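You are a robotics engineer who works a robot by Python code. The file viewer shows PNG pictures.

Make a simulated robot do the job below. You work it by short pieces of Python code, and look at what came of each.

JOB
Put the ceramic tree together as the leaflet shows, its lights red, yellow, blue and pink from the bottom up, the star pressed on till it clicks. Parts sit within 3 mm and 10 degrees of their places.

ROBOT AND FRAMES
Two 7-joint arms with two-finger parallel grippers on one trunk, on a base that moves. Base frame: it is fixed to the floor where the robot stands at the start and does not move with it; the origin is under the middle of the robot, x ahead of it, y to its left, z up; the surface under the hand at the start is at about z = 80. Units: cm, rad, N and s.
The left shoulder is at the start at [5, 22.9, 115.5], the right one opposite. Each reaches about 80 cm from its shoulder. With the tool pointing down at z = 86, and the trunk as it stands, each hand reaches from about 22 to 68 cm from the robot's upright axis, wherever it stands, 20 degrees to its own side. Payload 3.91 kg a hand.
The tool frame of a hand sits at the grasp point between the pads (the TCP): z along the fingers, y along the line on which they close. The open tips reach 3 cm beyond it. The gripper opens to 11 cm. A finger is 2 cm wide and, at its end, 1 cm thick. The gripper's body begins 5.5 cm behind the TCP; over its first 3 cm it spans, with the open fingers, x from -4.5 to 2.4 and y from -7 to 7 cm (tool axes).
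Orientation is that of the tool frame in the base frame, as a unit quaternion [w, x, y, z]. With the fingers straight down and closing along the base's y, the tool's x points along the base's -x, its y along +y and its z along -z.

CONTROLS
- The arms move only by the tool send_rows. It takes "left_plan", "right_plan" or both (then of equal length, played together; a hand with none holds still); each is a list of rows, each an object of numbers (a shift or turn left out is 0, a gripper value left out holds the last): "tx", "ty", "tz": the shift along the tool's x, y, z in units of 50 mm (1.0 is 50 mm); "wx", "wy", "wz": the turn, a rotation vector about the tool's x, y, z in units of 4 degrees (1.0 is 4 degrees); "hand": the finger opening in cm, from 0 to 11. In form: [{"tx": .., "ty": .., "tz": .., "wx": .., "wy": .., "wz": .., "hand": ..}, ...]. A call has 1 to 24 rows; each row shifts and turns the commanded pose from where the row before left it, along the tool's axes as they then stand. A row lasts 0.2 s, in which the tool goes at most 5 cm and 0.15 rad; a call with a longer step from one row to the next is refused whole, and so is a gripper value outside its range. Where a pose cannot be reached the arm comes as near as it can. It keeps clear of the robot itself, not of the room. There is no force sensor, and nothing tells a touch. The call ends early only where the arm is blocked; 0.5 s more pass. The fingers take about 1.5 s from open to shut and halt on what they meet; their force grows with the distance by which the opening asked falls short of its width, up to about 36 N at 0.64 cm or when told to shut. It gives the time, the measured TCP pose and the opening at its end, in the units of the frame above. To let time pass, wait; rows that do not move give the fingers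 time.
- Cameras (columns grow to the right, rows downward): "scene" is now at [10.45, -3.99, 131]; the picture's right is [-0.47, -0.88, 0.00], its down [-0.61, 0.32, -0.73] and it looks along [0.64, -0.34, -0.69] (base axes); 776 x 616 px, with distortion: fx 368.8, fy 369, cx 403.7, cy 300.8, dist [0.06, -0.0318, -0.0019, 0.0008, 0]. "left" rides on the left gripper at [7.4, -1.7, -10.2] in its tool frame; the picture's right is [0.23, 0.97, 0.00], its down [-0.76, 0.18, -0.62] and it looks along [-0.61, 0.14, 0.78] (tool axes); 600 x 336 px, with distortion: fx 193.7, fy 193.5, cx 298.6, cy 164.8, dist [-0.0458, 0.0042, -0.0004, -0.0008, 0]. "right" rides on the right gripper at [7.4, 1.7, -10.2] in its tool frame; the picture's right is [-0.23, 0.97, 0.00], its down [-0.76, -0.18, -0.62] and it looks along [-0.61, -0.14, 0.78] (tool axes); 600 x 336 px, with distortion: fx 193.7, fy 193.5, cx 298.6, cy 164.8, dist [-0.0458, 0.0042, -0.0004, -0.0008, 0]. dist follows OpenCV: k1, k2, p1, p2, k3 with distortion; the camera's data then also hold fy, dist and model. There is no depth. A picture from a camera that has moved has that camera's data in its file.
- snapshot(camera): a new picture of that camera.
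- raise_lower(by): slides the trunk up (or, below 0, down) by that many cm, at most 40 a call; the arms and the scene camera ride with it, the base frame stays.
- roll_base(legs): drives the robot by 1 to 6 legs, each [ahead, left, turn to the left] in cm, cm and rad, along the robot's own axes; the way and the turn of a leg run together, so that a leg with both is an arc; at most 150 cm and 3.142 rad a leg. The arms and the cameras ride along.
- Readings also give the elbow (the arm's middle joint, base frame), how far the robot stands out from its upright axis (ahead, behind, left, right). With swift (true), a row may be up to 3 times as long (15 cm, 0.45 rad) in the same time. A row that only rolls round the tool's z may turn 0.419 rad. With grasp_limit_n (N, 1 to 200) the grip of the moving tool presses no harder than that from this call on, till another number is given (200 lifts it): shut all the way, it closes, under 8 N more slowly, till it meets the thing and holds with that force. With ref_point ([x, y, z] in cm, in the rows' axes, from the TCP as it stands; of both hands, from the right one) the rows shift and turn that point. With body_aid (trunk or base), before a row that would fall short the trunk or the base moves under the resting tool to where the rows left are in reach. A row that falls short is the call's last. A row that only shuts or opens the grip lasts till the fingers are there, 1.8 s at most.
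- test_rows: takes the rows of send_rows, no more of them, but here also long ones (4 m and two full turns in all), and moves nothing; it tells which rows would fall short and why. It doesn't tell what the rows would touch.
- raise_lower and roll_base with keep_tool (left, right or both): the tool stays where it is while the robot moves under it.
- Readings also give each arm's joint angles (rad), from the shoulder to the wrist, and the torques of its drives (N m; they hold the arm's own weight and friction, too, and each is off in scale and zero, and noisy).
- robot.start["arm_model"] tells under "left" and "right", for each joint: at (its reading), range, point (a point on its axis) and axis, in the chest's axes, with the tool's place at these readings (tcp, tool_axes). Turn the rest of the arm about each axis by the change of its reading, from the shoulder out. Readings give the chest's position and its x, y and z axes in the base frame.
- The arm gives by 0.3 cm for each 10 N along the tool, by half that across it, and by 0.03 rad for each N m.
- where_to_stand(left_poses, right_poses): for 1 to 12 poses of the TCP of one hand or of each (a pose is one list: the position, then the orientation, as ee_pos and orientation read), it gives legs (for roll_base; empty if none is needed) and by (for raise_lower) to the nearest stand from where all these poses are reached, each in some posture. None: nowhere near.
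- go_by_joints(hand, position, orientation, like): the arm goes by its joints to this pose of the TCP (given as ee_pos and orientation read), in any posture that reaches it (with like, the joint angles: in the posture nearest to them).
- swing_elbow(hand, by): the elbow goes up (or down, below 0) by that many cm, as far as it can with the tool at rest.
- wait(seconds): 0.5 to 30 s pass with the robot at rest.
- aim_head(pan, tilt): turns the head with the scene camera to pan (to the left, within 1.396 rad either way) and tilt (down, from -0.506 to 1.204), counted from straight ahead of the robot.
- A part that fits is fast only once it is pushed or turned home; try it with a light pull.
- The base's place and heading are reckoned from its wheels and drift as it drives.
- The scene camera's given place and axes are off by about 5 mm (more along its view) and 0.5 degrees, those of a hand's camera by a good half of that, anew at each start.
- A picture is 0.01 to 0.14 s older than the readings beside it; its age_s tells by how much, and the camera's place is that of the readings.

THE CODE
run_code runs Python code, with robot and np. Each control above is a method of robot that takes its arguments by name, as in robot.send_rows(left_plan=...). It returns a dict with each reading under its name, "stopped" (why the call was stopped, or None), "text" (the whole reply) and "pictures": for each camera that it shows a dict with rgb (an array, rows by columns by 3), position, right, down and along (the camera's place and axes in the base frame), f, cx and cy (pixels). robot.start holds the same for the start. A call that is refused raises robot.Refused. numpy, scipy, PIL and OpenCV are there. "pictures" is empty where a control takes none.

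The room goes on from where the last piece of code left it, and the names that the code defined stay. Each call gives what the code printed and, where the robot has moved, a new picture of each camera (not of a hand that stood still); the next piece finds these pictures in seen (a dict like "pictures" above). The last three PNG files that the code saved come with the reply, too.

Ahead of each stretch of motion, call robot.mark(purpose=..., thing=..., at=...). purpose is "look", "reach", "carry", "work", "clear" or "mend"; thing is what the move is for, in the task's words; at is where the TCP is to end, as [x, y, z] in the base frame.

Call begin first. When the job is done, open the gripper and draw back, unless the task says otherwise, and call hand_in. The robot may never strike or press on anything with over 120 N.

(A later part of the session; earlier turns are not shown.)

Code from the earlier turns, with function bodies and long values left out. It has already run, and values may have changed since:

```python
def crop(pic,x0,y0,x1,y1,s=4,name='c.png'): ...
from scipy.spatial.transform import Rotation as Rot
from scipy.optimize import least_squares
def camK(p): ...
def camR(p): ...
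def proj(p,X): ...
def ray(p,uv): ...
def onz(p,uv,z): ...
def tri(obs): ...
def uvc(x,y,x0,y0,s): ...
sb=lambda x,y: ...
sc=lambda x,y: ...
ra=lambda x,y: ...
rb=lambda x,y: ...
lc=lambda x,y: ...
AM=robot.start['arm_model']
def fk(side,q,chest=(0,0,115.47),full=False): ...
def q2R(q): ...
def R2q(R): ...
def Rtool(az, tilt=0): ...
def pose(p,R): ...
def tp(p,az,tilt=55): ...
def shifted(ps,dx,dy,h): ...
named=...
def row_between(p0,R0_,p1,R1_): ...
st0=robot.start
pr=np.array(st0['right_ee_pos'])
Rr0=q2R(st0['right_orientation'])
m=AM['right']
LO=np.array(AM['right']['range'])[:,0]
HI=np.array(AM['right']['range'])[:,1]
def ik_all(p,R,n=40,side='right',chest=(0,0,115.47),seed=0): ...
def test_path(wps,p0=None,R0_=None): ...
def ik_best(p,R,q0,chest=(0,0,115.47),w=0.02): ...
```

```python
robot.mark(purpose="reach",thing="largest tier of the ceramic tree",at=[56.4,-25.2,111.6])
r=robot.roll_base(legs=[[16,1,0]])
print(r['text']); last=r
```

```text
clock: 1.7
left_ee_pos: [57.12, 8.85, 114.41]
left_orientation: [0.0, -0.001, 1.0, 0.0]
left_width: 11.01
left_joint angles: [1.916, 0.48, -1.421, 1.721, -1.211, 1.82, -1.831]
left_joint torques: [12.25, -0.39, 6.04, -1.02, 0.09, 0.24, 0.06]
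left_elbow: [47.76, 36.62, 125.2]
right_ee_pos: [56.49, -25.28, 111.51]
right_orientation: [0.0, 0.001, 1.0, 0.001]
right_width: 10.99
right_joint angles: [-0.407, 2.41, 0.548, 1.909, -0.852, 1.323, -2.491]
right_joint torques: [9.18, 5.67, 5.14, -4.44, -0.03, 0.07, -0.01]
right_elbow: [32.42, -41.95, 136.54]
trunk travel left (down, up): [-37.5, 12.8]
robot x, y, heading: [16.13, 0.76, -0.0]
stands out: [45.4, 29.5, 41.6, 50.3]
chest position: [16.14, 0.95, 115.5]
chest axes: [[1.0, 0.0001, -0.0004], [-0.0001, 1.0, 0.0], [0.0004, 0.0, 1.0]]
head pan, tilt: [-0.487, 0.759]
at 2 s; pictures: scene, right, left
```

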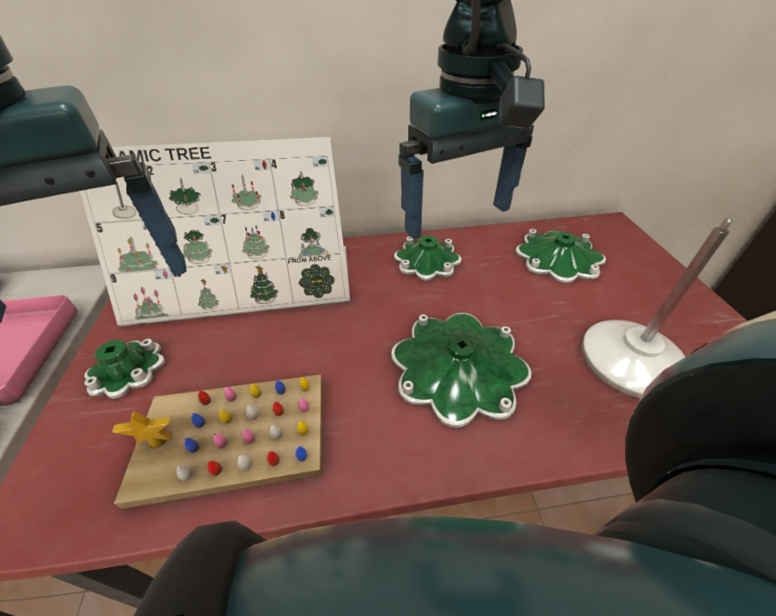

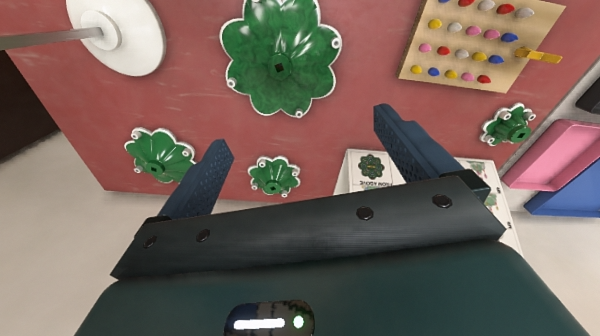

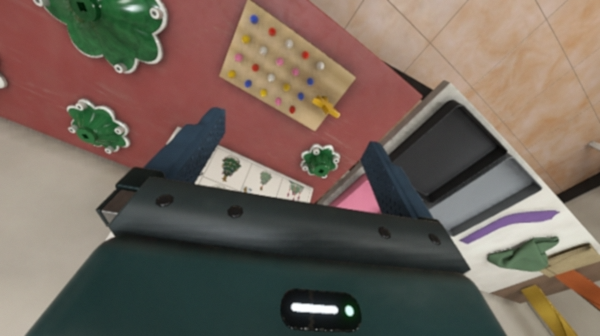

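```python
V={}
def snap(cam,n=4):
    rs=[robot.snapshot(camera=cam) for i in range(n)]
    p=dict(rs[-1]['pictures'][cam]); 
    p['rgb']=np.mean([x['pictures'][cam]['rgb'].astype(float) for x in rs],0).round().astype(np.uint8)
    p['pos_all']=np.array([x['pictures'][cam]['position'] for x in rs])
    p['rd']={k:v for k,v in rs[-1].items() if k not in('pictures','text')}
    p['text']=rs[-1]['text']
    return p
V['s1']=snap('scene',6);V['r1']=snap('right',4);V['l1']=snap('left',3)
print(V['r1']['text']);print(V['r1']['rd']);print(V['r1']['pos_all'],V['r1']['right'],V['r1']['along'])
crop(V['s1'],80,130,360,330,5,'a.png')
crop(V['s1'],380,215,630,435,5,'b.png')
crop(V['s1'],70,325,180,460,8,'c.png')
```

```text
taken
{'stopped': None, 'taken': ''}
[[ 49.14 -23.52 121.7 ]
 [ 49.14 -23.52 121.7 ]
 [ 49.14 -23.52 121.7 ]
 [ 49.14 -23.52 121.7 ]] [ 0.228  0.974 -0.   ] [ 0.607 -0.142 -0.782]
at 2 s; pictures: a.png, b.png, c.png
```

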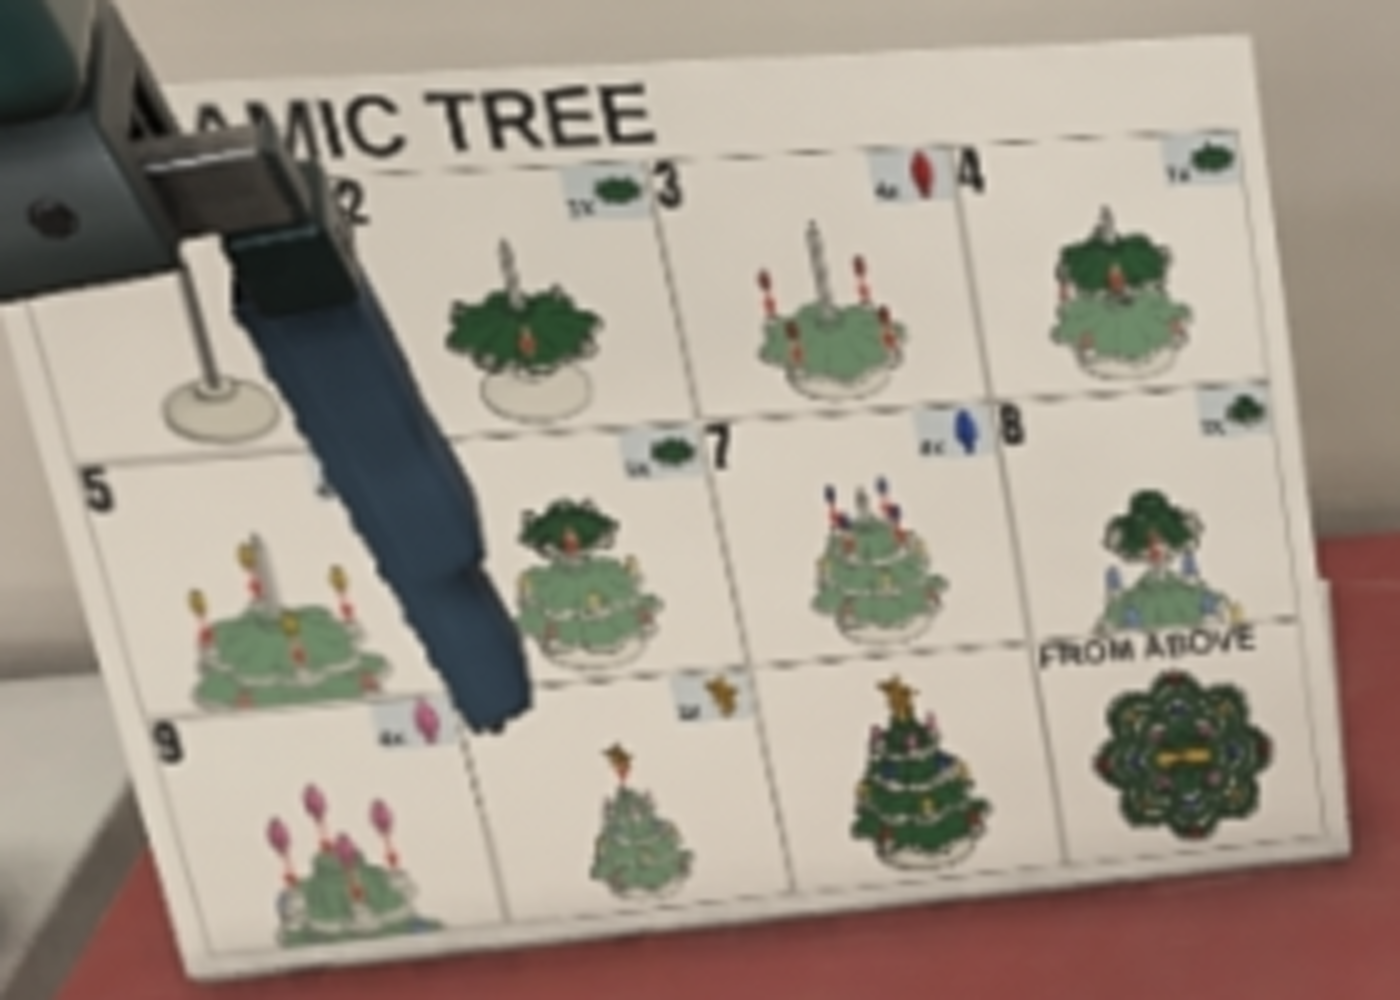

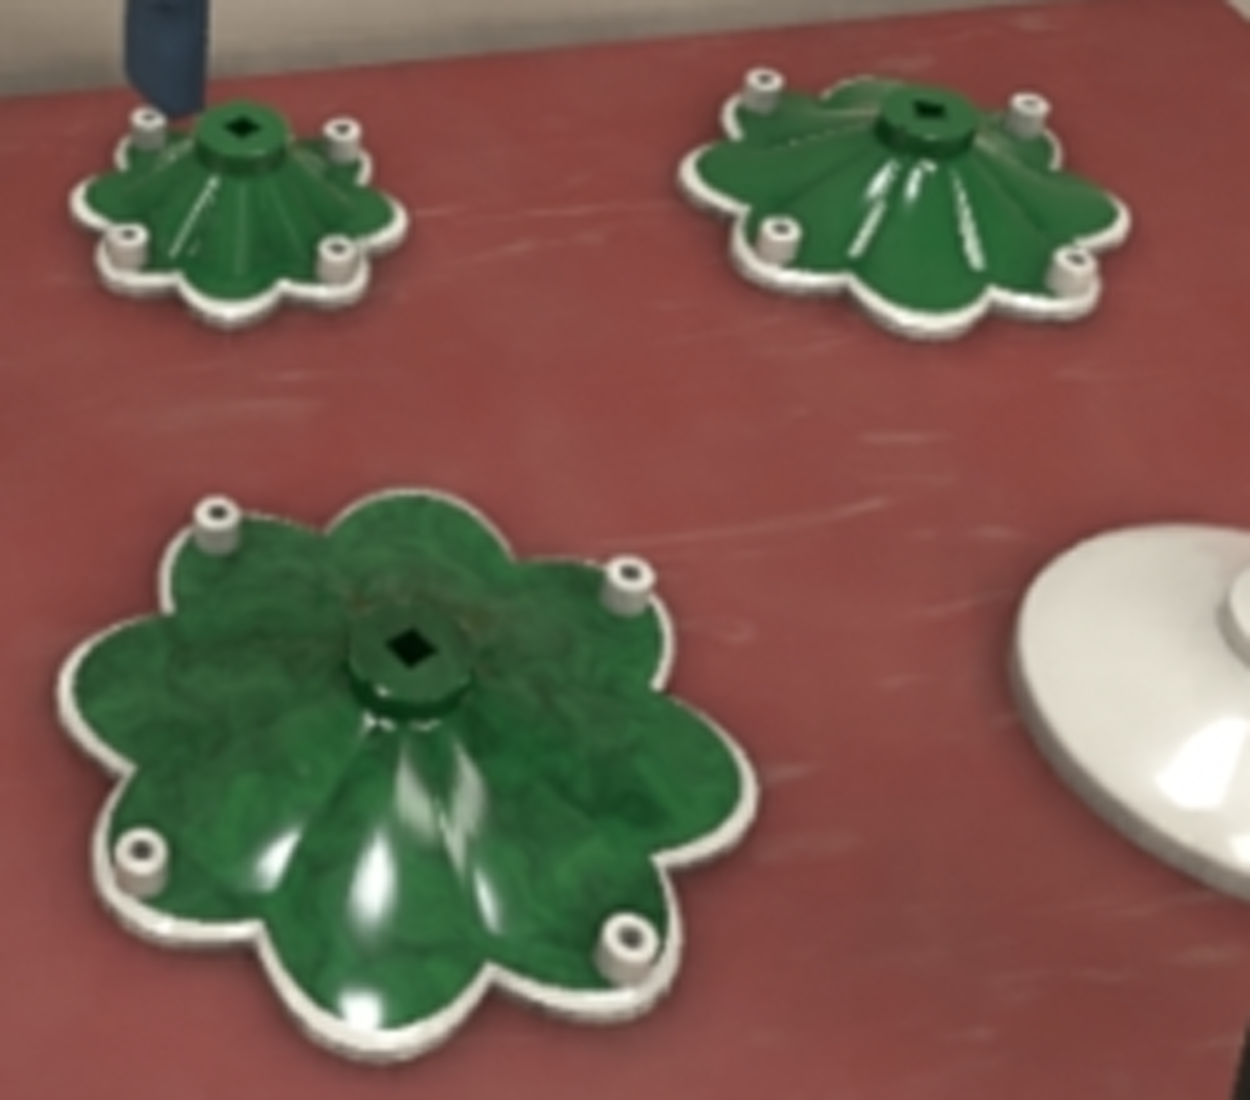

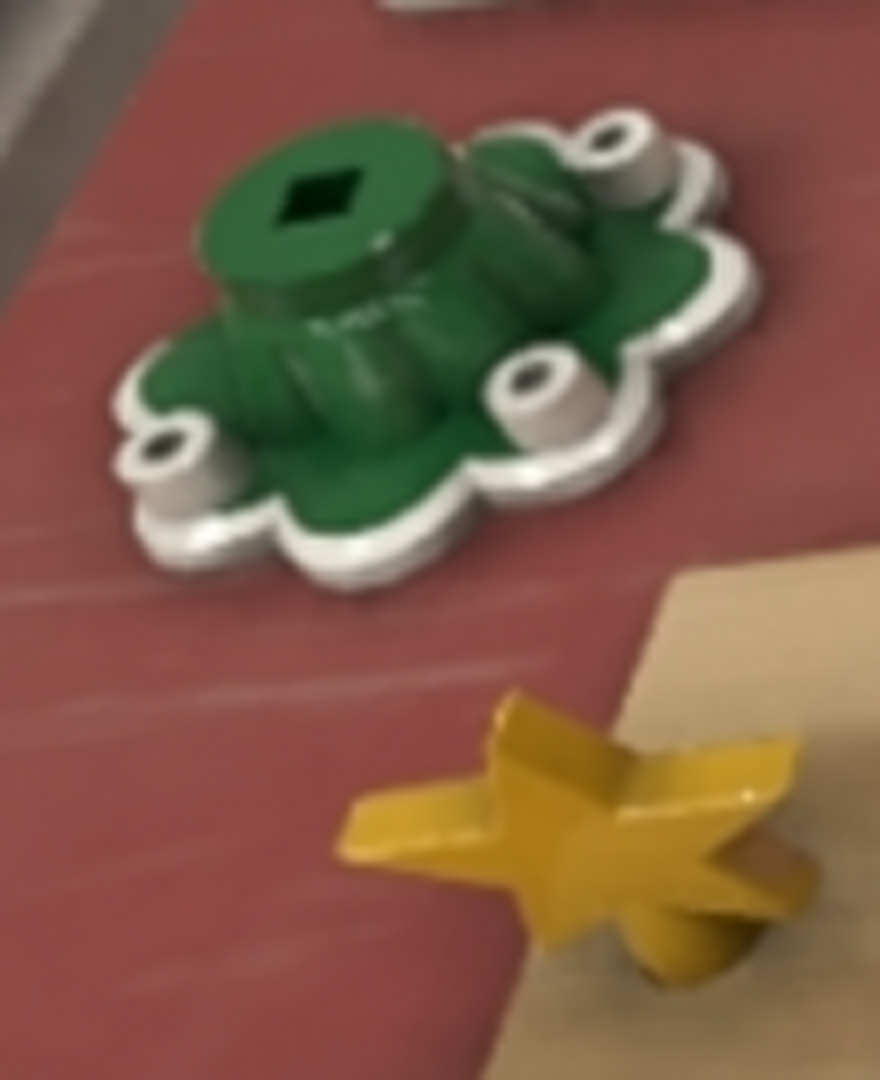

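```python
print(last['pictures']['right']['position'], {k:last[k] for k in ['right_ee_pos','right_orientation']})
CMD={'right':[np.array(last['right_ee_pos']),q2R(last['right_orientation'])],'left':[np.array(last['left_ee_pos']),q2R(last['left_orientation'])]}
def aztilt(R):
    y=R[:,1]; az=np.degrees(np.arctan2(y[0],-y[1]))
    h=np.array([np.cos(np.radians(az)),np.sin(np.radians(az)),0])
    return az,np.degrees(np.arctan2(R[:,2]@h,-R[2,2]))
print(aztilt(Rtool(30,55)),aztilt(CMD['right'][1]))
def dense_path(p0,R0_,wps,blend=0.0,N=60):
    # wps: (pos,R); straight legs with slerp, corners rounded by blend (cm)
    Ps=[np.array(p0,float)];Rs=[R0_]
    pa,Ra=np.array(p0,float),R0_
    for p,R in wps:
        p=np.array(p,float); rv=Rot.from_matrix(Ra.T@R).as_rotvec()
        L=max(np.linalg.norm(p-pa),np.linalg.norm(rv)*30); n=max(2,int(L/0.1))
        for s in np.linspace(0,1,n+1)[1:]:
            Ps.append(pa+(p-pa)*s);Rs.append(Ra@Rot.from_rotvec(rv*s).as_matrix())
        pa,Ra=p,R
    Ps=np.array(Ps);Rs=np.array(Rs)
    if blend>0 and len(wps)>1:
        k=int(blend/0.1);n=len(Ps);P2=Ps.copy();R2=Rs.copy()
        for i in range(n):
            w=min(k,i,n-1-i)
            if w>0:
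                P2[i]=Ps[i-w:i+w+1].mean(0);u,s,vt=np.linalg.svd(Rs[i-w:i+w+1].mean(0));R2[i]=u@vt
        Ps,Rs=P2,R2
    return Ps,Rs
def plan_rows(side,wps,v=4.0,w=0.135,blend=0.0,hand=None,n=None,ease=True,start=None):
    p0,R0_=start if start is not None else CMD[side]
    Ps,Rs=dense_path(p0,R0_,wps,blend)
    dl=np.linalg.norm(np.diff(Ps,axis=0),axis=1)/v
    da=np.linalg.norm(Rot.from_matrix(np.einsum('nji,njk->nik',Rs[:-1],Rs[1:])).as_rotvec(),axis=1)/w
    s=np.r_[0,np.cumsum(np.maximum(dl,da))+1e-9*np.arange(1,len(dl)+1)];T=s[-1]
    if n is None: n=max(1,int(np.ceil(T+(1.5 if ease and T>1.5 else 0))))
    wt=np.ones(n)
    if ease and n>=3:
        wt[0]=0.5;wt[-1]=0.35
        if n>=4: wt[-2]=0.75
    ss=np.cumsum(wt)/wt.sum()*T
    out=[];rows=[];pa,Ra=Ps[0],Rs[0]
    for j,x in enumerate(ss):
        i=min(np.searchsorted(s,x),len(s)-1);i=max(i,1);f=np.clip((x-s[i-1])/(s[i]-s[i-1]),0,1)
        p=Ps[i-1]+(Ps[i]-Ps[i-1])*f;R=Rs[i-1]@Rot.from_rotvec(Rot.from_matrix(Rs[i-1].T@Rs[i]).as_rotvec()*f).as_matrix()
        if j==n-1: p,R=Ps[-1],Rs[-1]
        rw=row_between(pa,Ra,p,R)
        if hand is not None: rw['hand']=float(hand)
        rows.append(rw);out.append((p,R));pa,Ra=p,R
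    return rows,out
G=2.3
def gp(p,az,tilt=55,g=None):
    R=Rtool(az,tilt);return (np.array(p,float)-(G if g is None else g)*R[:,2],R)
wA=((47,-43,114.5),Rtool(115));wB=gp((41.5,-56,111),45,25);wC=gp((43,-55.2,110),-15,55)
wD=gp((54,-33,104),10,55);wE=gp((55.6,-28.5,85),20,55)
def tpath(wps,side='right',start=None):
    p,R=start or CMD[side];rows=[]
    for w in wps: rows.append(row_between(p,R,*w));p,R=np.array(w[0],float),w[1]
    return robot.test_rows(**{side+'_plan':rows})['text']
print(tpath([wA,wB,wC,wD,wE]))
print(tpath([wA,wB,wC,wD,gp((55.6,-28.5,85),40,55)]))
print(tpath([wA,wB,wC,gp((43,-55.2,89),-15,55)]))
print(tpath([wA,wB,wC,gp((43,-55.2,89),-15,55),gp((38,-48,100),-15,55),((50,-20,100),Rtool(-15)),((66,9,86),Rtool(-15))]))
print(tpath([((42,42,114.4),CMD['left'][1])],'left'))
```

```text
Traceback (most recent call last):
  File "code11", line 2, in <module>
    print(last['pictures']['right']['position'], {k:last[k] for k in ['right_ee_pos','right_orientation']})
          ~~~~~~~~~~~~~~~~^^^^^^^^^
KeyError: 'right'
at 2 s; pictures: none, as the robot has not moved
```

```python
CMD={'right':[np.array(last['right_ee_pos']),q2R(last['right_orientation'])],'left':[np.array(last['left_ee_pos']),q2R(last['left_orientation'])]}
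def aztilt(R):
    y=R[:,1]; az=np.degrees(np.arctan2(y[0],-y[1]))
    h=np.array([np.cos(np.radians(az)),np.sin(np.radians(az)),0])
    return az,np.degrees(np.arctan2(R[:,2]@h,-R[2,2]))
print(aztilt(Rtool(30,55)),aztilt(CMD['right'][1]),last['right_orientation'])
def dense_path(p0,R0_,wps,blend=0.0,N=60):
    Ps=[np.array(p0,float)];Rs=[R0_]
    pa,Ra=np.array(p0,float),R0_
    for p,R in wps:
        p=np.array(p,float); rv=Rot.from_matrix(Ra.T@R).as_rotvec()
        L=max(np.linalg.norm(p-pa),np.linalg.norm(rv)*30); n=max(2,int(L/0.1))
        ss=np.linspace(0,1,n+1)[1:]
        Ps+=list(pa+np.outer(ss,p-pa));Rs+=list(Ra@Rot.from_rotvec(np.outer(ss,rv)).as_matrix())
        pa,Ra=p,R
    Ps=np.array(Ps);Rs=np.array(Rs)
    if blend>0 and len(wps)>1:
        k=int(blend/0.1);n=len(Ps);P2=Ps.copy();R2=Rs.copy()
        for i in range(n):
            w=min(k,i,n-1-i)
            if w>0:
                P2[i]=Ps[i-w:i+w+1].mean(0);u,s,vt=np.linalg.svd(Rs[i-w:i+w+1].mean(0));R2[i]=u@vt
        Ps,Rs=P2,R2
    return Ps,Rs
def plan_rows(side,wps,v=4.0,w=0.135,blend=0.0,hand=None,n=None,ease=True,start=None):
    p0,R0_=start if start is not None else CMD[side]
    Ps,Rs=dense_path(p0,R0_,wps,blend)
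    dl=np.linalg.norm(np.diff(Ps,axis=0),axis=1)/v
    da=np.linalg.norm(Rot.from_matrix(np.einsum('nji,njk->nik',Rs[:-1],Rs[1:])).as_rotvec(),axis=1)/w
    s=np.r_[0,np.cumsum(np.maximum(dl,da))+1e-9*np.arange(1,len(dl)+1)];T=s[-1]
    if n is None: n=max(1,int(np.ceil(T+(1.4 if ease and T>2 else 0))))
    wt=np.ones(n)
    if ease and n>=4:
        wt[0]=0.5;wt[-1]=0.35;wt[-2]=0.75
    ss=np.cumsum(wt)/wt.sum()*T
    out=[];rows=[];pa,Ra=Ps[0],Rs[0]
    for j,x in enumerate(ss):
        i=min(np.searchsorted(s,x),len(s)-1);i=max(i,1);f=np.clip((x-s[i-1])/(s[i]-s[i-1]),0,1)
        p=Ps[i-1]+(Ps[i]-Ps[i-1])*f;R=Rs[i-1]@Rot.from_rotvec(Rot.from_matrix(Rs[i-1].T@Rs[i]).as_rotvec()*f).as_matrix()
        if j==n-1: p,R=Ps[-1],Rs[-1]
        rw=row_between(pa,Ra,p,R)
        if hand is not None: rw['hand']=float(hand)
        rows.append(rw);out.append((p,R));pa,Ra=p,R
    return rows,out
G=2.3
def gp(p,az,tilt=55,g=None):
    R=Rtool(az,tilt);return (np.array(p,float)-(G if g is None else g)*R[:,2],R)
wA=((47,-43,114.5),Rtool(115));wB=gp((41.5,-56,111),45,25);wC=gp((43,-55.2,110),-15,55)
wD=gp((54,-33,104),10,55);wE=gp((55.6,-28.5,85),20,55)
def tpath(wps,side='right',start=None):
    p,R=start or CMD[side];rows=[]
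    for w in wps: rows.append(row_between(p,R,*w));p,R=np.array(w[0],float),w[1]
    return robot.test_rows(**{side+'_plan':rows})['text']
print(tpath([wA,wB,wC,wD,wE]))
print(tpath([wA,wB,wC,wD,gp((55.6,-28.5,85),40,55)]))
print(tpath([wA,wB,wC,gp((43,-55.2,89),-15,55)]))
print(tpath([wA,wB,wC,gp((43,-55.2,89),-15,55),gp((38,-48,100),-15,55),((50,-20,100),Rtool(-15)),((66,9,86),Rtool(-15))]))
print(tpath([((42,42,114.4),CMD['left'][1])],'left'))
```

```text
(np.float64(29.999999999999996), np.float64(55.0)) (np.float64(179.88540836457958), np.float64(0.00011459178820888195)) [0.0, 0.001, 1.0, 0.001]
right hand would fall short: row 4, 5 (row 4: joint 4 at its end (1 is at the shoulder); short by 8.8 cm and 0.157 rad; another posture of the arm reaches the last pose; with body_aid the robot looks for a place from which the rows are in reach)
right hand would fall short: row 4, 5 (row 4: joint 4 at its end (1 is at the shoulder); short by 8.8 cm and 0.157 rad; another posture of the arm reaches the last pose; with body_aid the robot looks for a place from which the rows are in reach)
every row is in reach
right hand would fall short: row 5, 6, 7 (row 5: joint 2 at its end (1 is at the shoulder); short by 5.1 cm and 0.0 rad; another posture of the arm reaches the last pose; with body_aid the robot looks for a place from which the rows are in reach)
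left hand would fall short: row 1 (row 1: joint 1, 6 at its end (1 is at the shoulder); short by 5.1 cm and 0.0 rad; another posture of the arm reaches the last pose; with body_aid the robot looks for a place from which the rows are in reach)
at 2 s; pictures: scene
```

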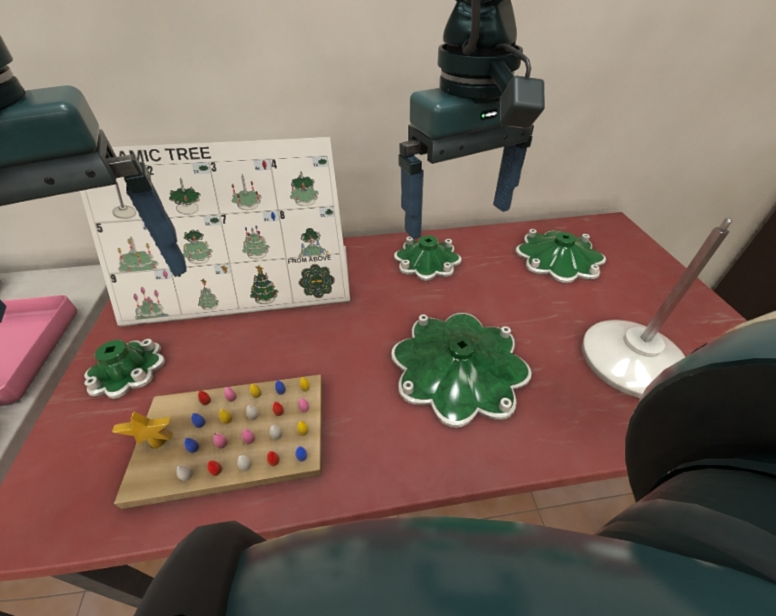

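```python
CH=np.array(last['chest position'])
def jac(q):
    p,R,pts_,ax=fk('right',q,CH,True)
    return p,R,np.vstack([np.cross(ax,p-pts_).T/30,ax.T]),pts_
def ik_step(q,p,R,it=30,null=None):
    for i in range(it):
        pp,RR,J,_=jac(q); e=np.r_[(p-pp)/30,Rot.from_matrix(R@RR.T).as_rotvec()]
        if np.linalg.norm(e)<1e-5:break
        dq=J.T@np.linalg.solve(J@J.T+1e-4*np.eye(6),e); q=q+dq*min(1,0.3/np.abs(dq).max())
    return q,np.linalg.norm(e)
def family(p,R,q0,step=0.3,n=14):
    q,e=ik_step(np.array(q0,float),np.array(p,float),R,100); out=[]
    for sg in (-1,1):
        qq=q.copy();prev=None;L=[]
        for i in range(n*3):
            J=jac(qq)[2];nv=np.linalg.svd(J)[2][-1]
            if prev is None: nv=nv*np.sign(nv[2])*sg
            elif nv@prev<0: nv=-nv
            prev=nv;qq,e=ik_step(qq+nv*step/3,np.array(p,float),R)
            if i%3==2:L.append(qq.copy())
        out=L[::-1]+[q] if sg==-1 else out+L
    for qq in out:
        mar=min((qq-LO).min(),(HI-qq).min())
        if mar>0: print('   ',qq.round(2),'m %.2f'%mar,jac(qq)[3][3].round(0))
for nm,w,q0 in [('A',wA,[1,2,-1.2,2,-1,1.7,-1.5]),('C',wC,[1.5,2.3,-1,2.2,-1.7,1.2,0.2]),('rodlo',gp((43,-55.2,89),-15),[1.6,2.4,-2.1,2.2,-2.5,0.3,0.7]),('T1',gp((55.6,-28.5,85),45),[1,1.6,-1.5,2,-1.6,1,0])]:
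    print(nm);family(*w,q0,0.45,8)
```

```text
A
C
    [ 2.73  2.39 -1.64  2.25 -1.86  1.7  -0.02] m 0.18 [ 13. -45.  96.]
    [ 2.4   2.38 -1.54  2.25 -1.75  1.45  0.04] m 0.18 [  7. -45. 100.]
    [ 2.06  2.4  -1.44  2.25 -1.64  1.2   0.07] m 0.16 [  2. -44. 106.]
    [ 1.72  2.45 -1.35  2.25 -1.53  0.94  0.08] m 0.12 [ -1. -43. 112.]
    [ 1.41  2.52 -1.29  2.25 -1.38  0.67  0.03] m 0.05 [ -2. -42. 120.]
rodlo
    [ 1.83  2.5  -2.14  2.15 -2.01  0.4   0.04] m 0.06 [ -2. -42. 108.]
    [ 1.64  2.41 -2.12  2.15 -2.2   0.24  0.33] m 0.16 [ -1. -44. 113.]
    [ 1.53  2.36 -2.09  2.15 -2.47  0.17  0.66] m 0.20 [  0. -45. 115.]
    [ 1.46  2.34 -2.08  2.15 -2.76  0.14  0.99] m 0.10 [  1. -46. 117.]
T1
    [ 1.75  1.61 -2.42  2.08 -0.67  0.17 -1.39] m 0.15 [ 21. -53. 114.]
    [ 1.43  1.6  -2.11  2.08 -0.59  0.16 -1.46] m 0.43 [ 22. -53. 114.]
    [ 1.12  1.6  -1.8   2.08 -0.53  0.16 -1.52] m 0.43 [ 22. -53. 115.]
    [ 0.8   1.6  -1.49  2.08 -0.48  0.15 -1.56] m 0.43 [ 22. -53. 115.]
    [ 0.48  1.6  -1.18  2.08 -0.42  0.15 -1.62] m 0.43 [ 22. -53. 115.]
    [ 0.17  1.6  -0.88  2.08 -0.34  0.15 -1.69] m 0.43 [ 22. -53. 115.]
    [-0.12  1.62 -0.59  2.08 -0.21  0.14 -1.81] m 0.43 [ 23. -53. 116.]
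    [-0.35  1.64 -0.38  2.08  0.02  0.14 -2.03] m 0.43 [ 23. -53. 116.]
    [-0.49  1.68 -0.27  2.08  0.32  0.14 -2.31] m 0.43 [ 24. -53. 117.]
    [-0.58  1.73 -0.21  2.08  0.64  0.17 -2.6 ] m 0.40 [ 25. -53. 118.]
    [-0.66  1.81 -0.19  2.08  0.96  0.23 -2.89] m 0.11 [ 27. -52. 120.]
at 2 s; pictures: none, as the robot has not moved
```

```python
wA=((50,-41,112),Rtool(125,5));wB=gp((44,-54,111),75,30);wC=gp((43,-55.2,110),30,55)
wD=gp((55,-31,106),45,55);wE=gp((55.6,-28.5,85),45,55)
print(tpath([wA,wB,wC,wD,wE,gp((55.6,-28.5,112),45),gp((43,-55.2,114),30),gp((43,-55.2,89),30)]))
for a in (0,15,45,60):
    print(a,tpath([wA,wB,wC,wD,wE,gp((55.6,-28.5,112),45),gp((43,-55.2,114),a),gp((43,-55.2,89),a)]))
for p in [(50,42,108),(48,45,105),(45,40,105)]:
    print(p,tpath([(p,CMD['left'][1])],'left'))
```

```text
every row is in reach
0 every row is in reach
15 every row is in reach
45 every row is in reach
60 every row is in reach
(50, 42, 108) every row is in reach
(48, 45, 105) every row is in reach
(45, 40, 105) every row is in reach
at 2 s; pictures: scene
```

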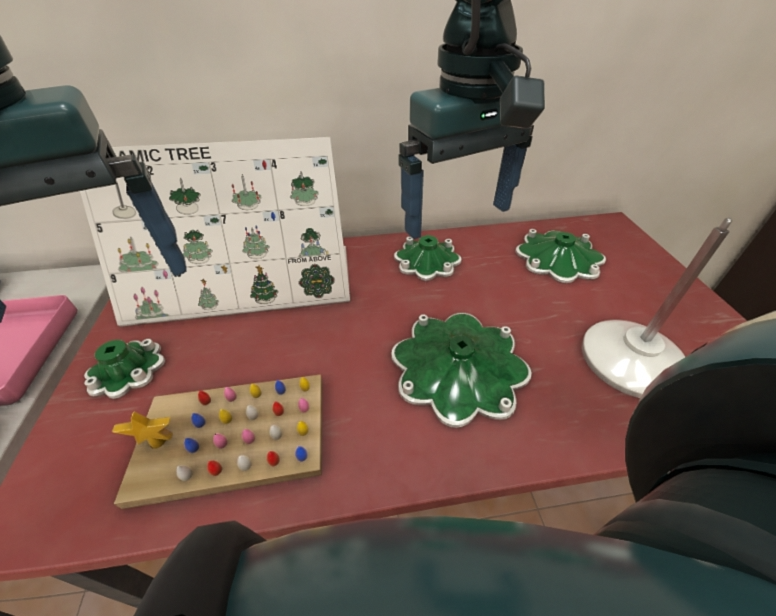

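```python
LOG=[]
def send(rows,poses,side='right',other=None,quiet=False,**kw):
    global last
    for i in range(0,len(rows),24):
        a={side+'_plan':rows[i:i+24]}
        if other is not None: a[other[0]+'_plan']=other[1][i:i+24]
        r=robot.send_rows(**a,**kw); last=r
        if r['stopped']:
            print('STOPPED',r['stopped']);print(r['text'])
            CMD[side]=[np.array(r[side+'_ee_pos']),q2R(r[side+'_orientation'])]
            raise RuntimeError('stopped')
    CMD[side]=list(poses[-1])
    if other is not None: CMD[other[0]]=list(other[2][-1])
    p=np.array(r[side+'_ee_pos']);R=q2R(r[side+'_orientation'])
    dp=p-CMD[side][0];dr=Rot.from_matrix(R@CMD[side][1].T).as_rotvec()
    LOG.append(dict(cmd=(CMD[side][0].copy(),CMD[side][1].copy()),p=p,R=R,q=np.array(r[side+'_joint angles']),tq=np.array(r[side+'_joint torques']),ch=np.array(r['chest position']),w=r[side+'_width'],t=r['clock']))
    if not quiet: print('t',r['clock'],'p',p,'dp',dp.round(2),'dr',dr.round(3),'w',r[side+'_width'],'q',np.round(r[side+'_joint angles'],2),'el',np.round(r[side+'_elbow']),'ch',r['chest position'])
    return r
def view(name,n=3,cam='right'):
    p=snap(cam,n); p['log']=LOG[-1] if LOG else None; V[name]=p; return p
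rowsR,posR=plan_rows('right',[wA])
rowsL,posL=plan_rows('left',[((50,42,108),CMD['left'][1])],n=11)
rowsR,posR=plan_rows('right',[wA],n=11)
robot.mark(purpose="look",thing="square rod of the tree's base",at=list(map(float,wC[0])))
r=send(rowsR,posR,other=('left',rowsL,posL)); print(r['text'])
view('A');view('sA',4,'scene');print(V['A']['position'],list(r['pictures']))
```

```text
t 4.3 p [ 50.01 -40.98 112.09] dp [0.01 0.02 0.09] dr [ 0.003 -0.003  0.   ] w 10.99 q [ 0.1   2.07  0.03  1.88 -0.96  1.58 -1.9 ] el [ 22. -49. 131.] ch [16.16, 0.96, 115.51]
clock: 4.3
left_ee_pos: [50.31, 42.05, 107.93]
left_orientation: [0.0, -0.001, 1.0, -0.001]
left_width: 11.01
left_joint angles: [1.829, 1.51, -1.447, 2.007, -1.388, 1.906, -2.613]
left_joint torques: [5.05, -2.79, 5.81, 0.26, 0.01, 0.26, 0.05]
left_elbow: [25.13, 54.59, 116.71]
right_ee_pos: [50.01, -40.98, 112.09]
right_orientation: [-0.038, 0.461, 0.886, 0.022]
right_width: 10.99
right_joint angles: [0.103, 2.073, 0.033, 1.876, -0.965, 1.58, -1.901]
right_joint torques: [5.66, 11.33, 6.4, -3.13, -0.04, 0.06, -0.06]
right_elbow: [21.69, -49.17, 131.11]
left joints allow a turn about the tool's z of: [0.349, -5.585]
right joints allow a turn about the tool's z of: [5.236, -1.222]
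trunk travel left (down, up): [-37.5, 12.8]
robot x, y, heading: [16.18, 0.76, -0.0]
stands out: [40.5, 29.5, 59.7, 56.9]
chest position: [16.16, 0.96, 115.51]
chest axes: [[1.0, 0.0001, 0.0001], [-0.0001, 1.0, -0.0001], [-0.0001, 0.0001, 1.0]]
head pan, tilt: [-0.487, 0.759]
[ 47.84 -34.66 122.88] []
at 4 s; pictures: scene, right, left
```

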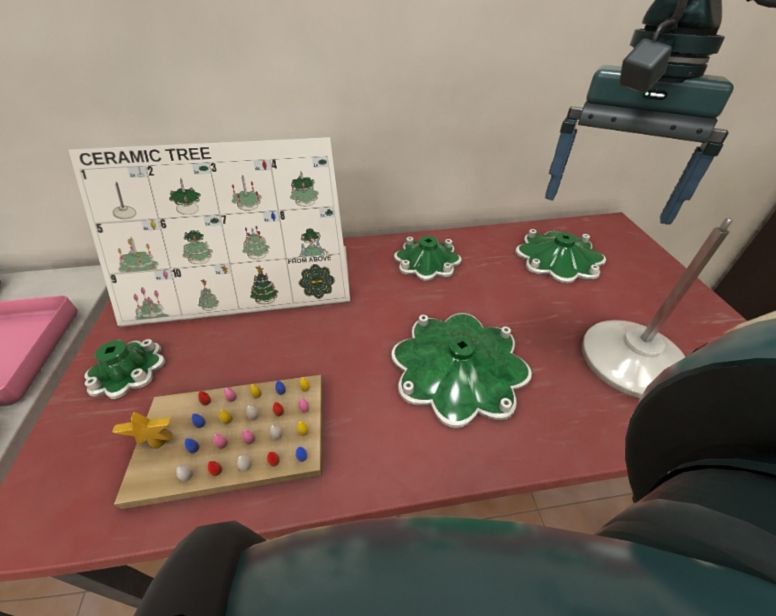

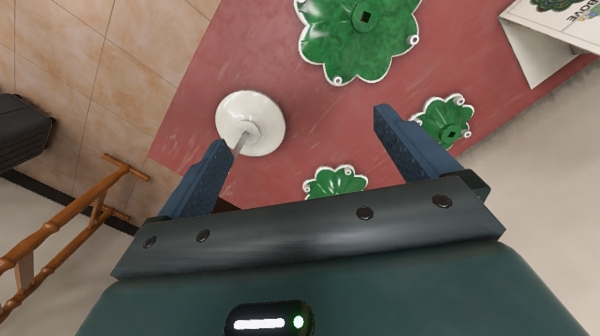

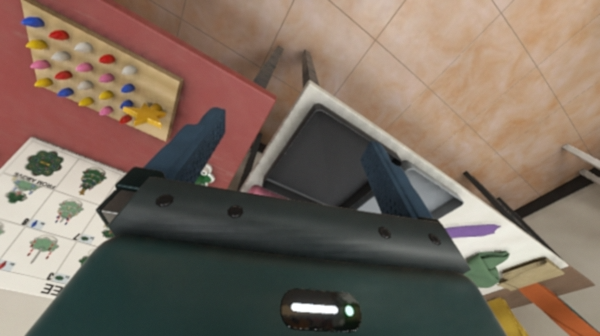

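```python
def go(wps,side='right',**kw):
    skw={k:kw.pop(k) for k in ('grasp_limit_n','quiet') if k in kw}
    rows,ps=plan_rows(side,wps,**kw); return send(rows,ps,side,**skw)
go([wB]);view('B')
go([wC]);view('C',4);view('sC',4,'scene')
crop(V['B'],150,0,450,200,4,'a.png');crop(V['C'],150,0,450,200,4,'b.png')
```

```text
t 6.5 p [ 43.79 -55.08 113.11] dp [0.09 0.03 0.12] dr [-0.001  0.002  0.002] w 10.99 q [ 0.61  2.05 -0.67  1.42 -0.67  1.71 -1.69] el [ 15. -50. 127.] ch [16.16, 0.95, 115.51]
t 8.7 p [ 41.56 -56.14 111.42] dp [0.19 0.   0.1 ] dr [ 0.003 -0.004 -0.002] w 10.99 q [ 1.02  2.34 -1.28  1.71 -0.24  1.11 -1.44] el [  4. -46. 126.] ch [16.16, 0.87, 115.34]
at 9 s; pictures: scene, right, a.png, b.png
```

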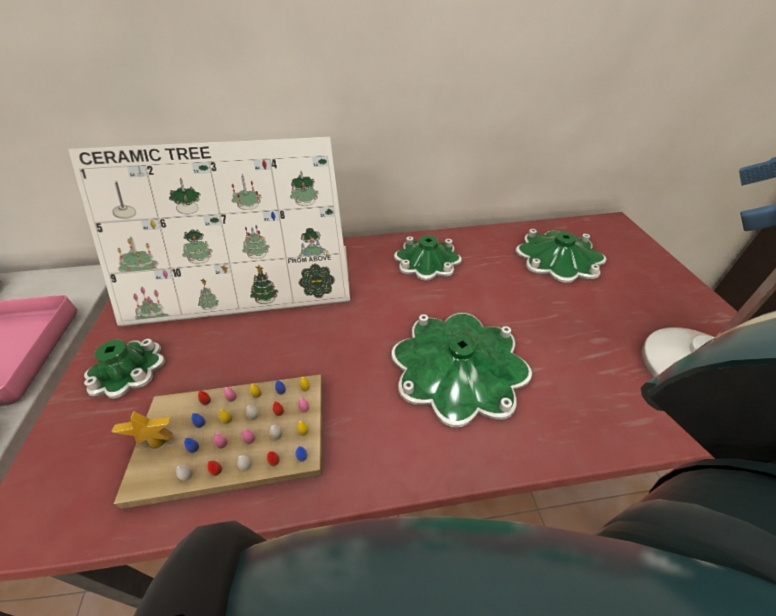

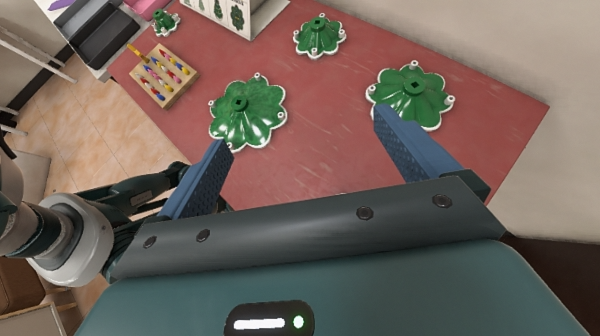

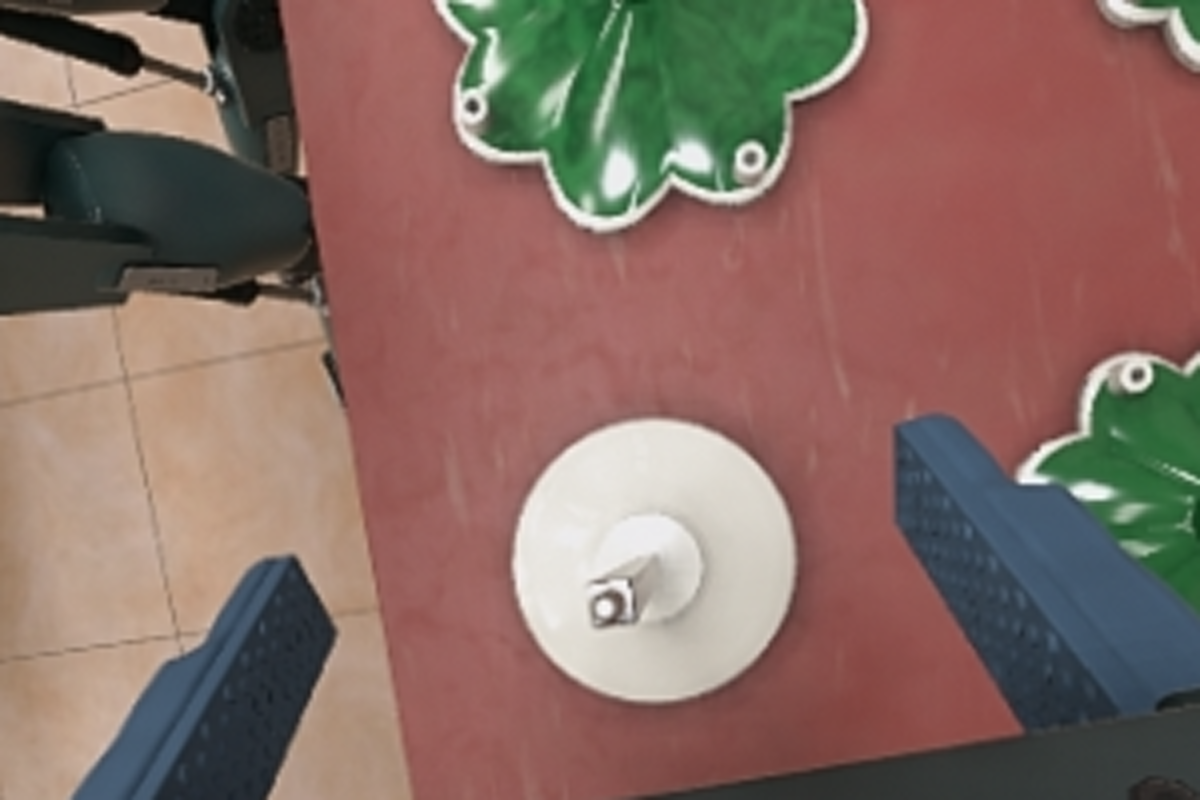

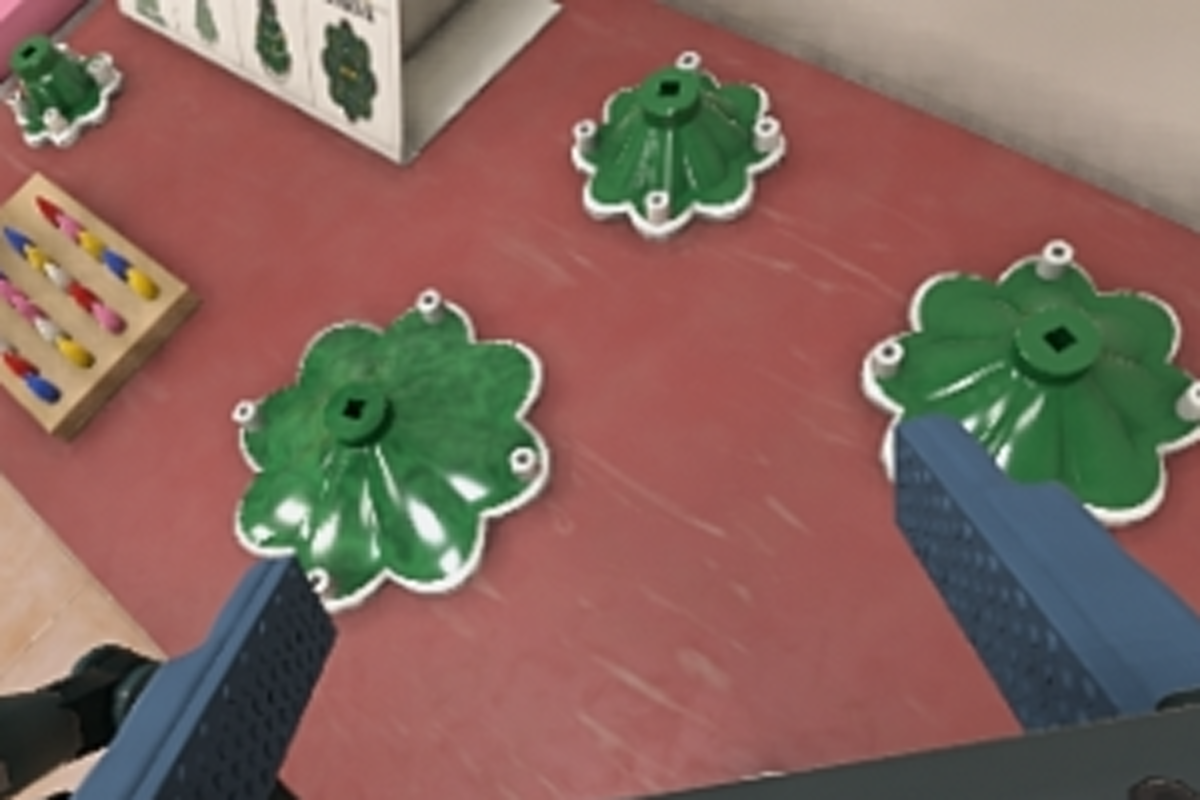

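```python
for l in LOG: print(l['t'],l['p'],l['tq'],l['q'])
for k in ['r1','A','B','C']:
    print(k,V[k]['position'],proj(V[k],[(42.6,-54.6,85.5),(43,-55.2,105.6),(55.6,-28.5,85.4)]).round(1).tolist())
print('base in A',onz(V['A'],(247,133),85.5),'in B',onz(V['B'],(311.5,142),85.5),'rod top in B',onz(V['B'],(302.5,150.5),105.6))
V['sC2']=snap('scene',4);V['C2']=snap('right',3)
a=np.hstack([V['sA']['rgb'][140:420,556:776],V['sC2']['rgb'][140:420,556:776]])
crop(a,0,0,440,280,3,'a.png')
print(onz(V['sA'],[(583,345),(610,321)],81),onz(V['sC2'],[(643,352),(670,328)],81))
crop(V['C2'],250,130,450,230,6,'b.png')
```

```text
4.3 [ 50.01 -40.98 112.09] [ 5.66 11.33  6.4  -3.13 -0.04  0.06 -0.06] [ 0.103  2.073  0.033  1.876 -0.965  1.58  -1.901]
6.5 [ 43.79 -55.08 113.11] [ 2.89 12.34  6.84 -2.31  0.42  0.09 -0.05] [ 0.614  2.046 -0.67   1.417 -0.672  1.707 -1.691]
8.7 [ 41.56 -56.14 111.42] [-0.8   8.61  6.84 -2.24  0.84 -0.11  0.04] [ 1.019  2.337 -1.276  1.71  -0.241  1.11  -1.445]
r1 [ 49.14 -23.52 121.7 ] [[98.7, 26.3], [-114.5, 48.4], [279.1, 67.2]]
A [ 47.84 -34.66 122.88] [[243.2, 131.8], [204.5, 202.4], [363.1, 19.4]]
B [ 45.8  -54.3  125.64] [[307.7, 141.6], [300.5, 153.2], [309.0, -12.2]]
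C [ 38.56 -59.69 123.14] [[319.1, 190.2], [307.9, 157.6], [238.3, 103.5]]
base in A [[ 43.413 -54.556  85.5  ]] in B [[ 43.273 -55.014  85.5  ]] rod top in B [[ 43.315 -55.041 105.6  ]]
[[ 48.928 -49.896  81.   ]
 [ 50.765 -58.607  81.   ]] [[ 43.178 -57.381  81.   ]
 [ 44.621 -66.307  81.   ]]
at 9 s; pictures: a.png, b.png
```

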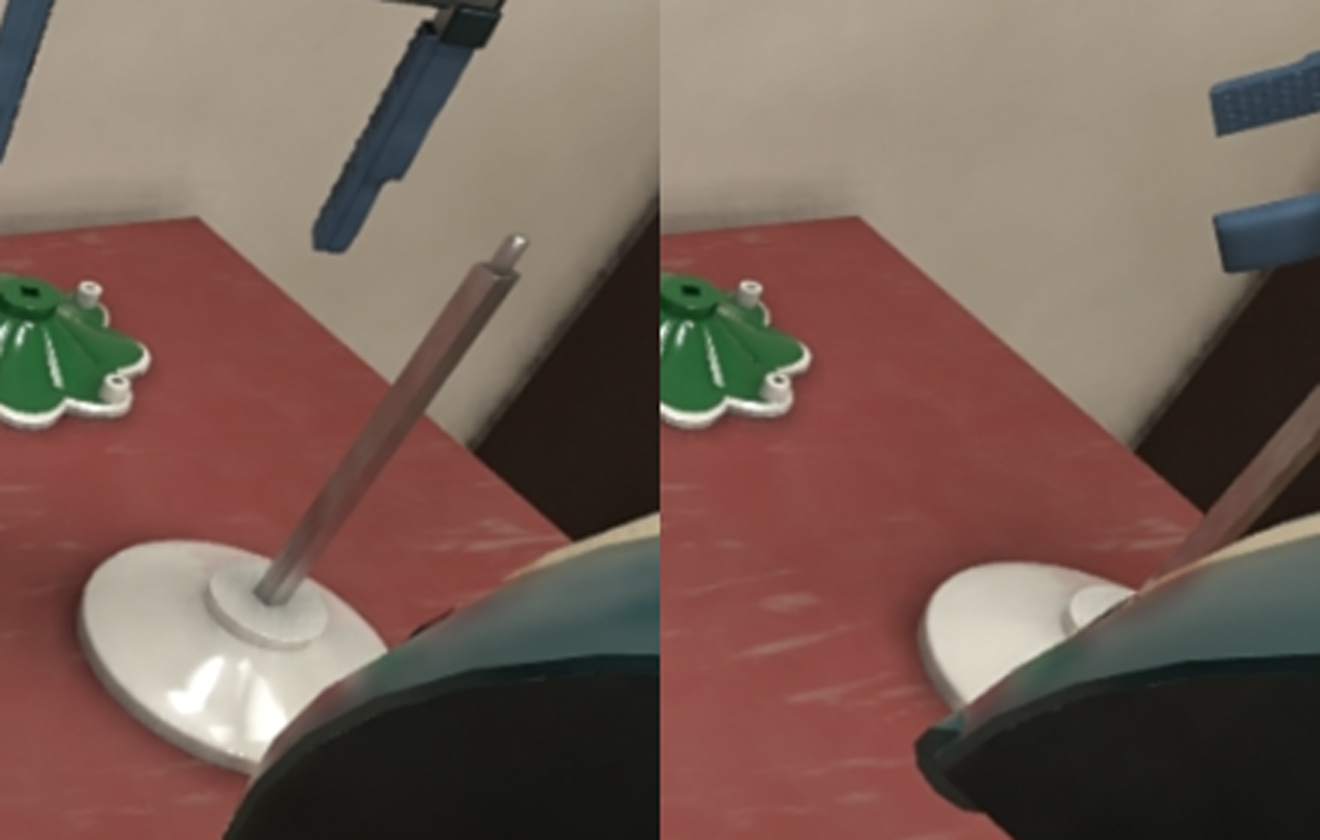

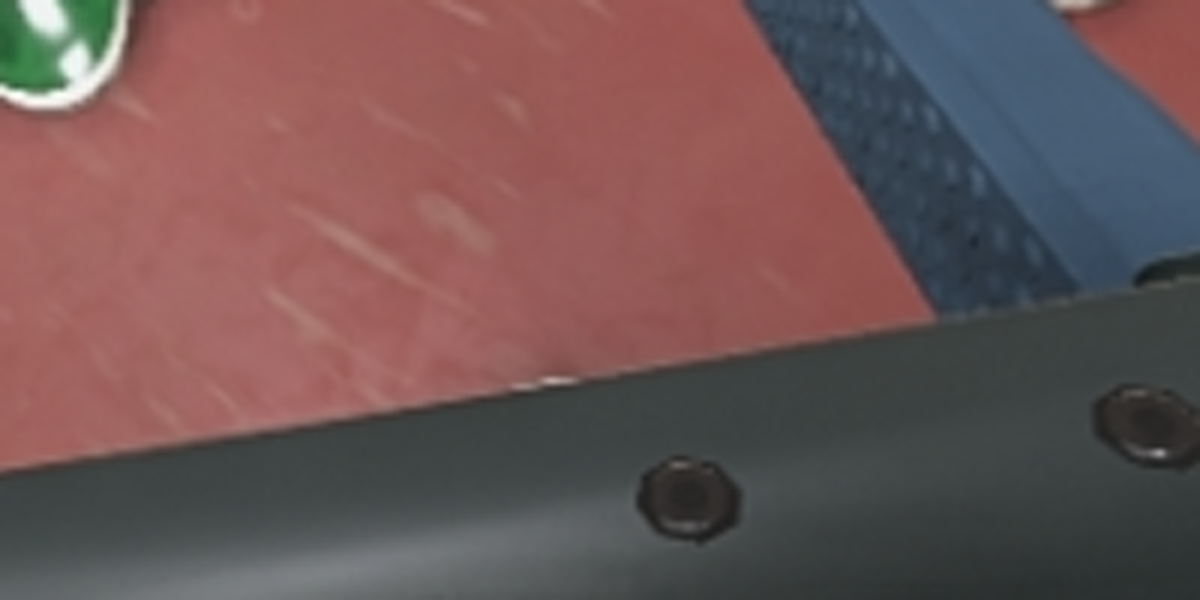

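```python
robot.mark(purpose="look",thing="rod of the tree's base",at=list(map(float,CMD['right'][0])))
r=robot.aim_head(pan=-1.0,tilt=0.55); print(r['right_ee_pos'],r['chest position'],r['head pan, tilt'])
V['sD']=snap('scene',4);V['C3']=snap('right',2)
print(V['sD']['position'],proj(V['sD'],[(37.5,-62.5,85.5),(37.5,-62.5,105.6),(37.5,-62.5,107.2)]))
crop(V['sD'],330,100,680,450,3,'a.png')
```

```text
[41.56, -56.15, 111.43] [16.16, 0.88, 115.34] [-1.002, 0.55]
[ 24.18  -6.88 132.78] [[502.089 364.003]
 [519.384 269.497]
 [521.071 260.506]]
at 10 s; pictures: scene, a.png
```

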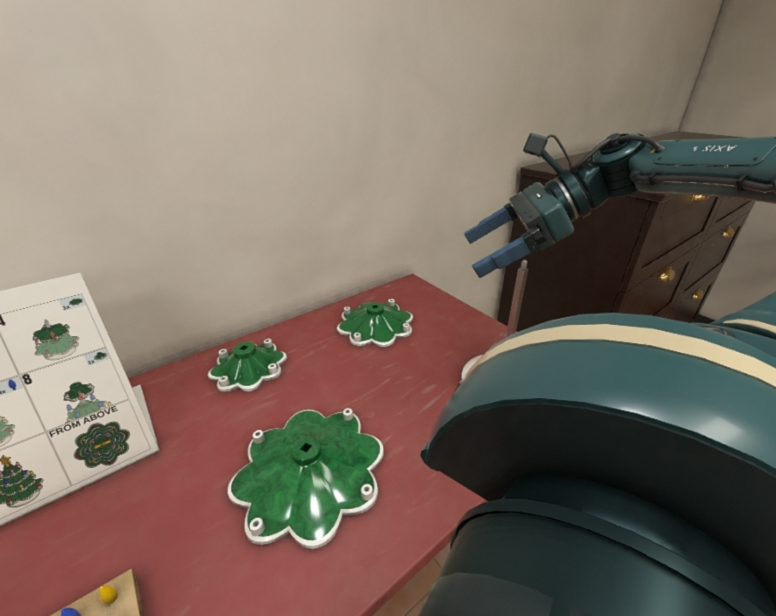

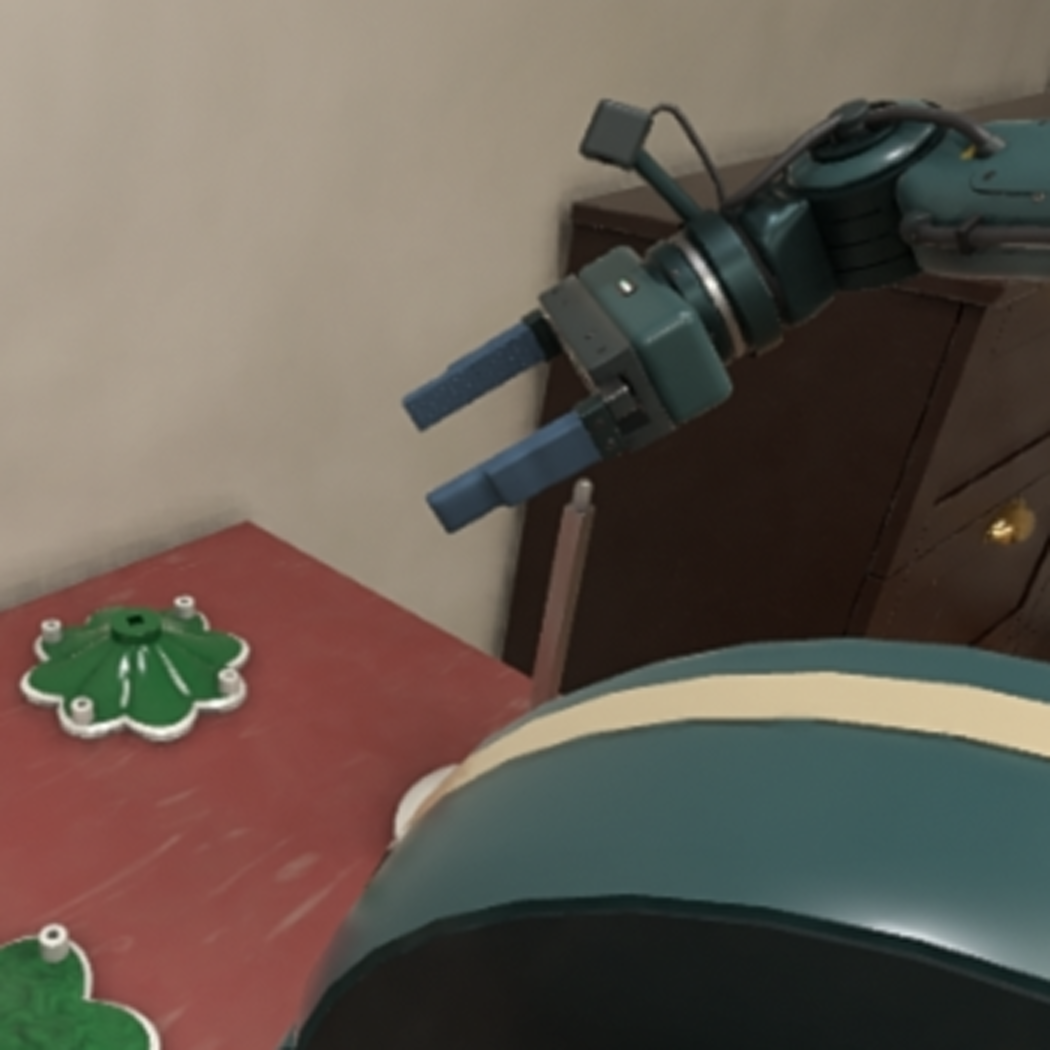

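```python
wC1=gp((37.0,-62.7,110.3),30,55)
print(tpath([wC1,gp((37.0,-62.7,105),30,55),gp((37.0,-62.7,89),30,55)]))
robot.mark(purpose="look",thing="square rod of the tree's base",at=list(map(float,wC1[0])))
go([wC1],v=3);view('E',4);view('sE',3,'scene')
crop(V['E'],260,110,380,210,9,'a.png');crop(V['B'],270,100,360,180,10,'b.png')
```

```text
every row is in reach
t 11.4 p [ 35.6  -63.78 111.66] dp [ 0.23 -0.14  0.04] dr [ 0.002 -0.002 -0.   ] w 10.99 q [ 1.06  2.28 -1.35  1.35 -0.25  1.4  -1.57] el [  5. -47. 125.] ch [16.16, 0.88, 115.34]
at 11 s; pictures: scene, right, a.png, b.png
```

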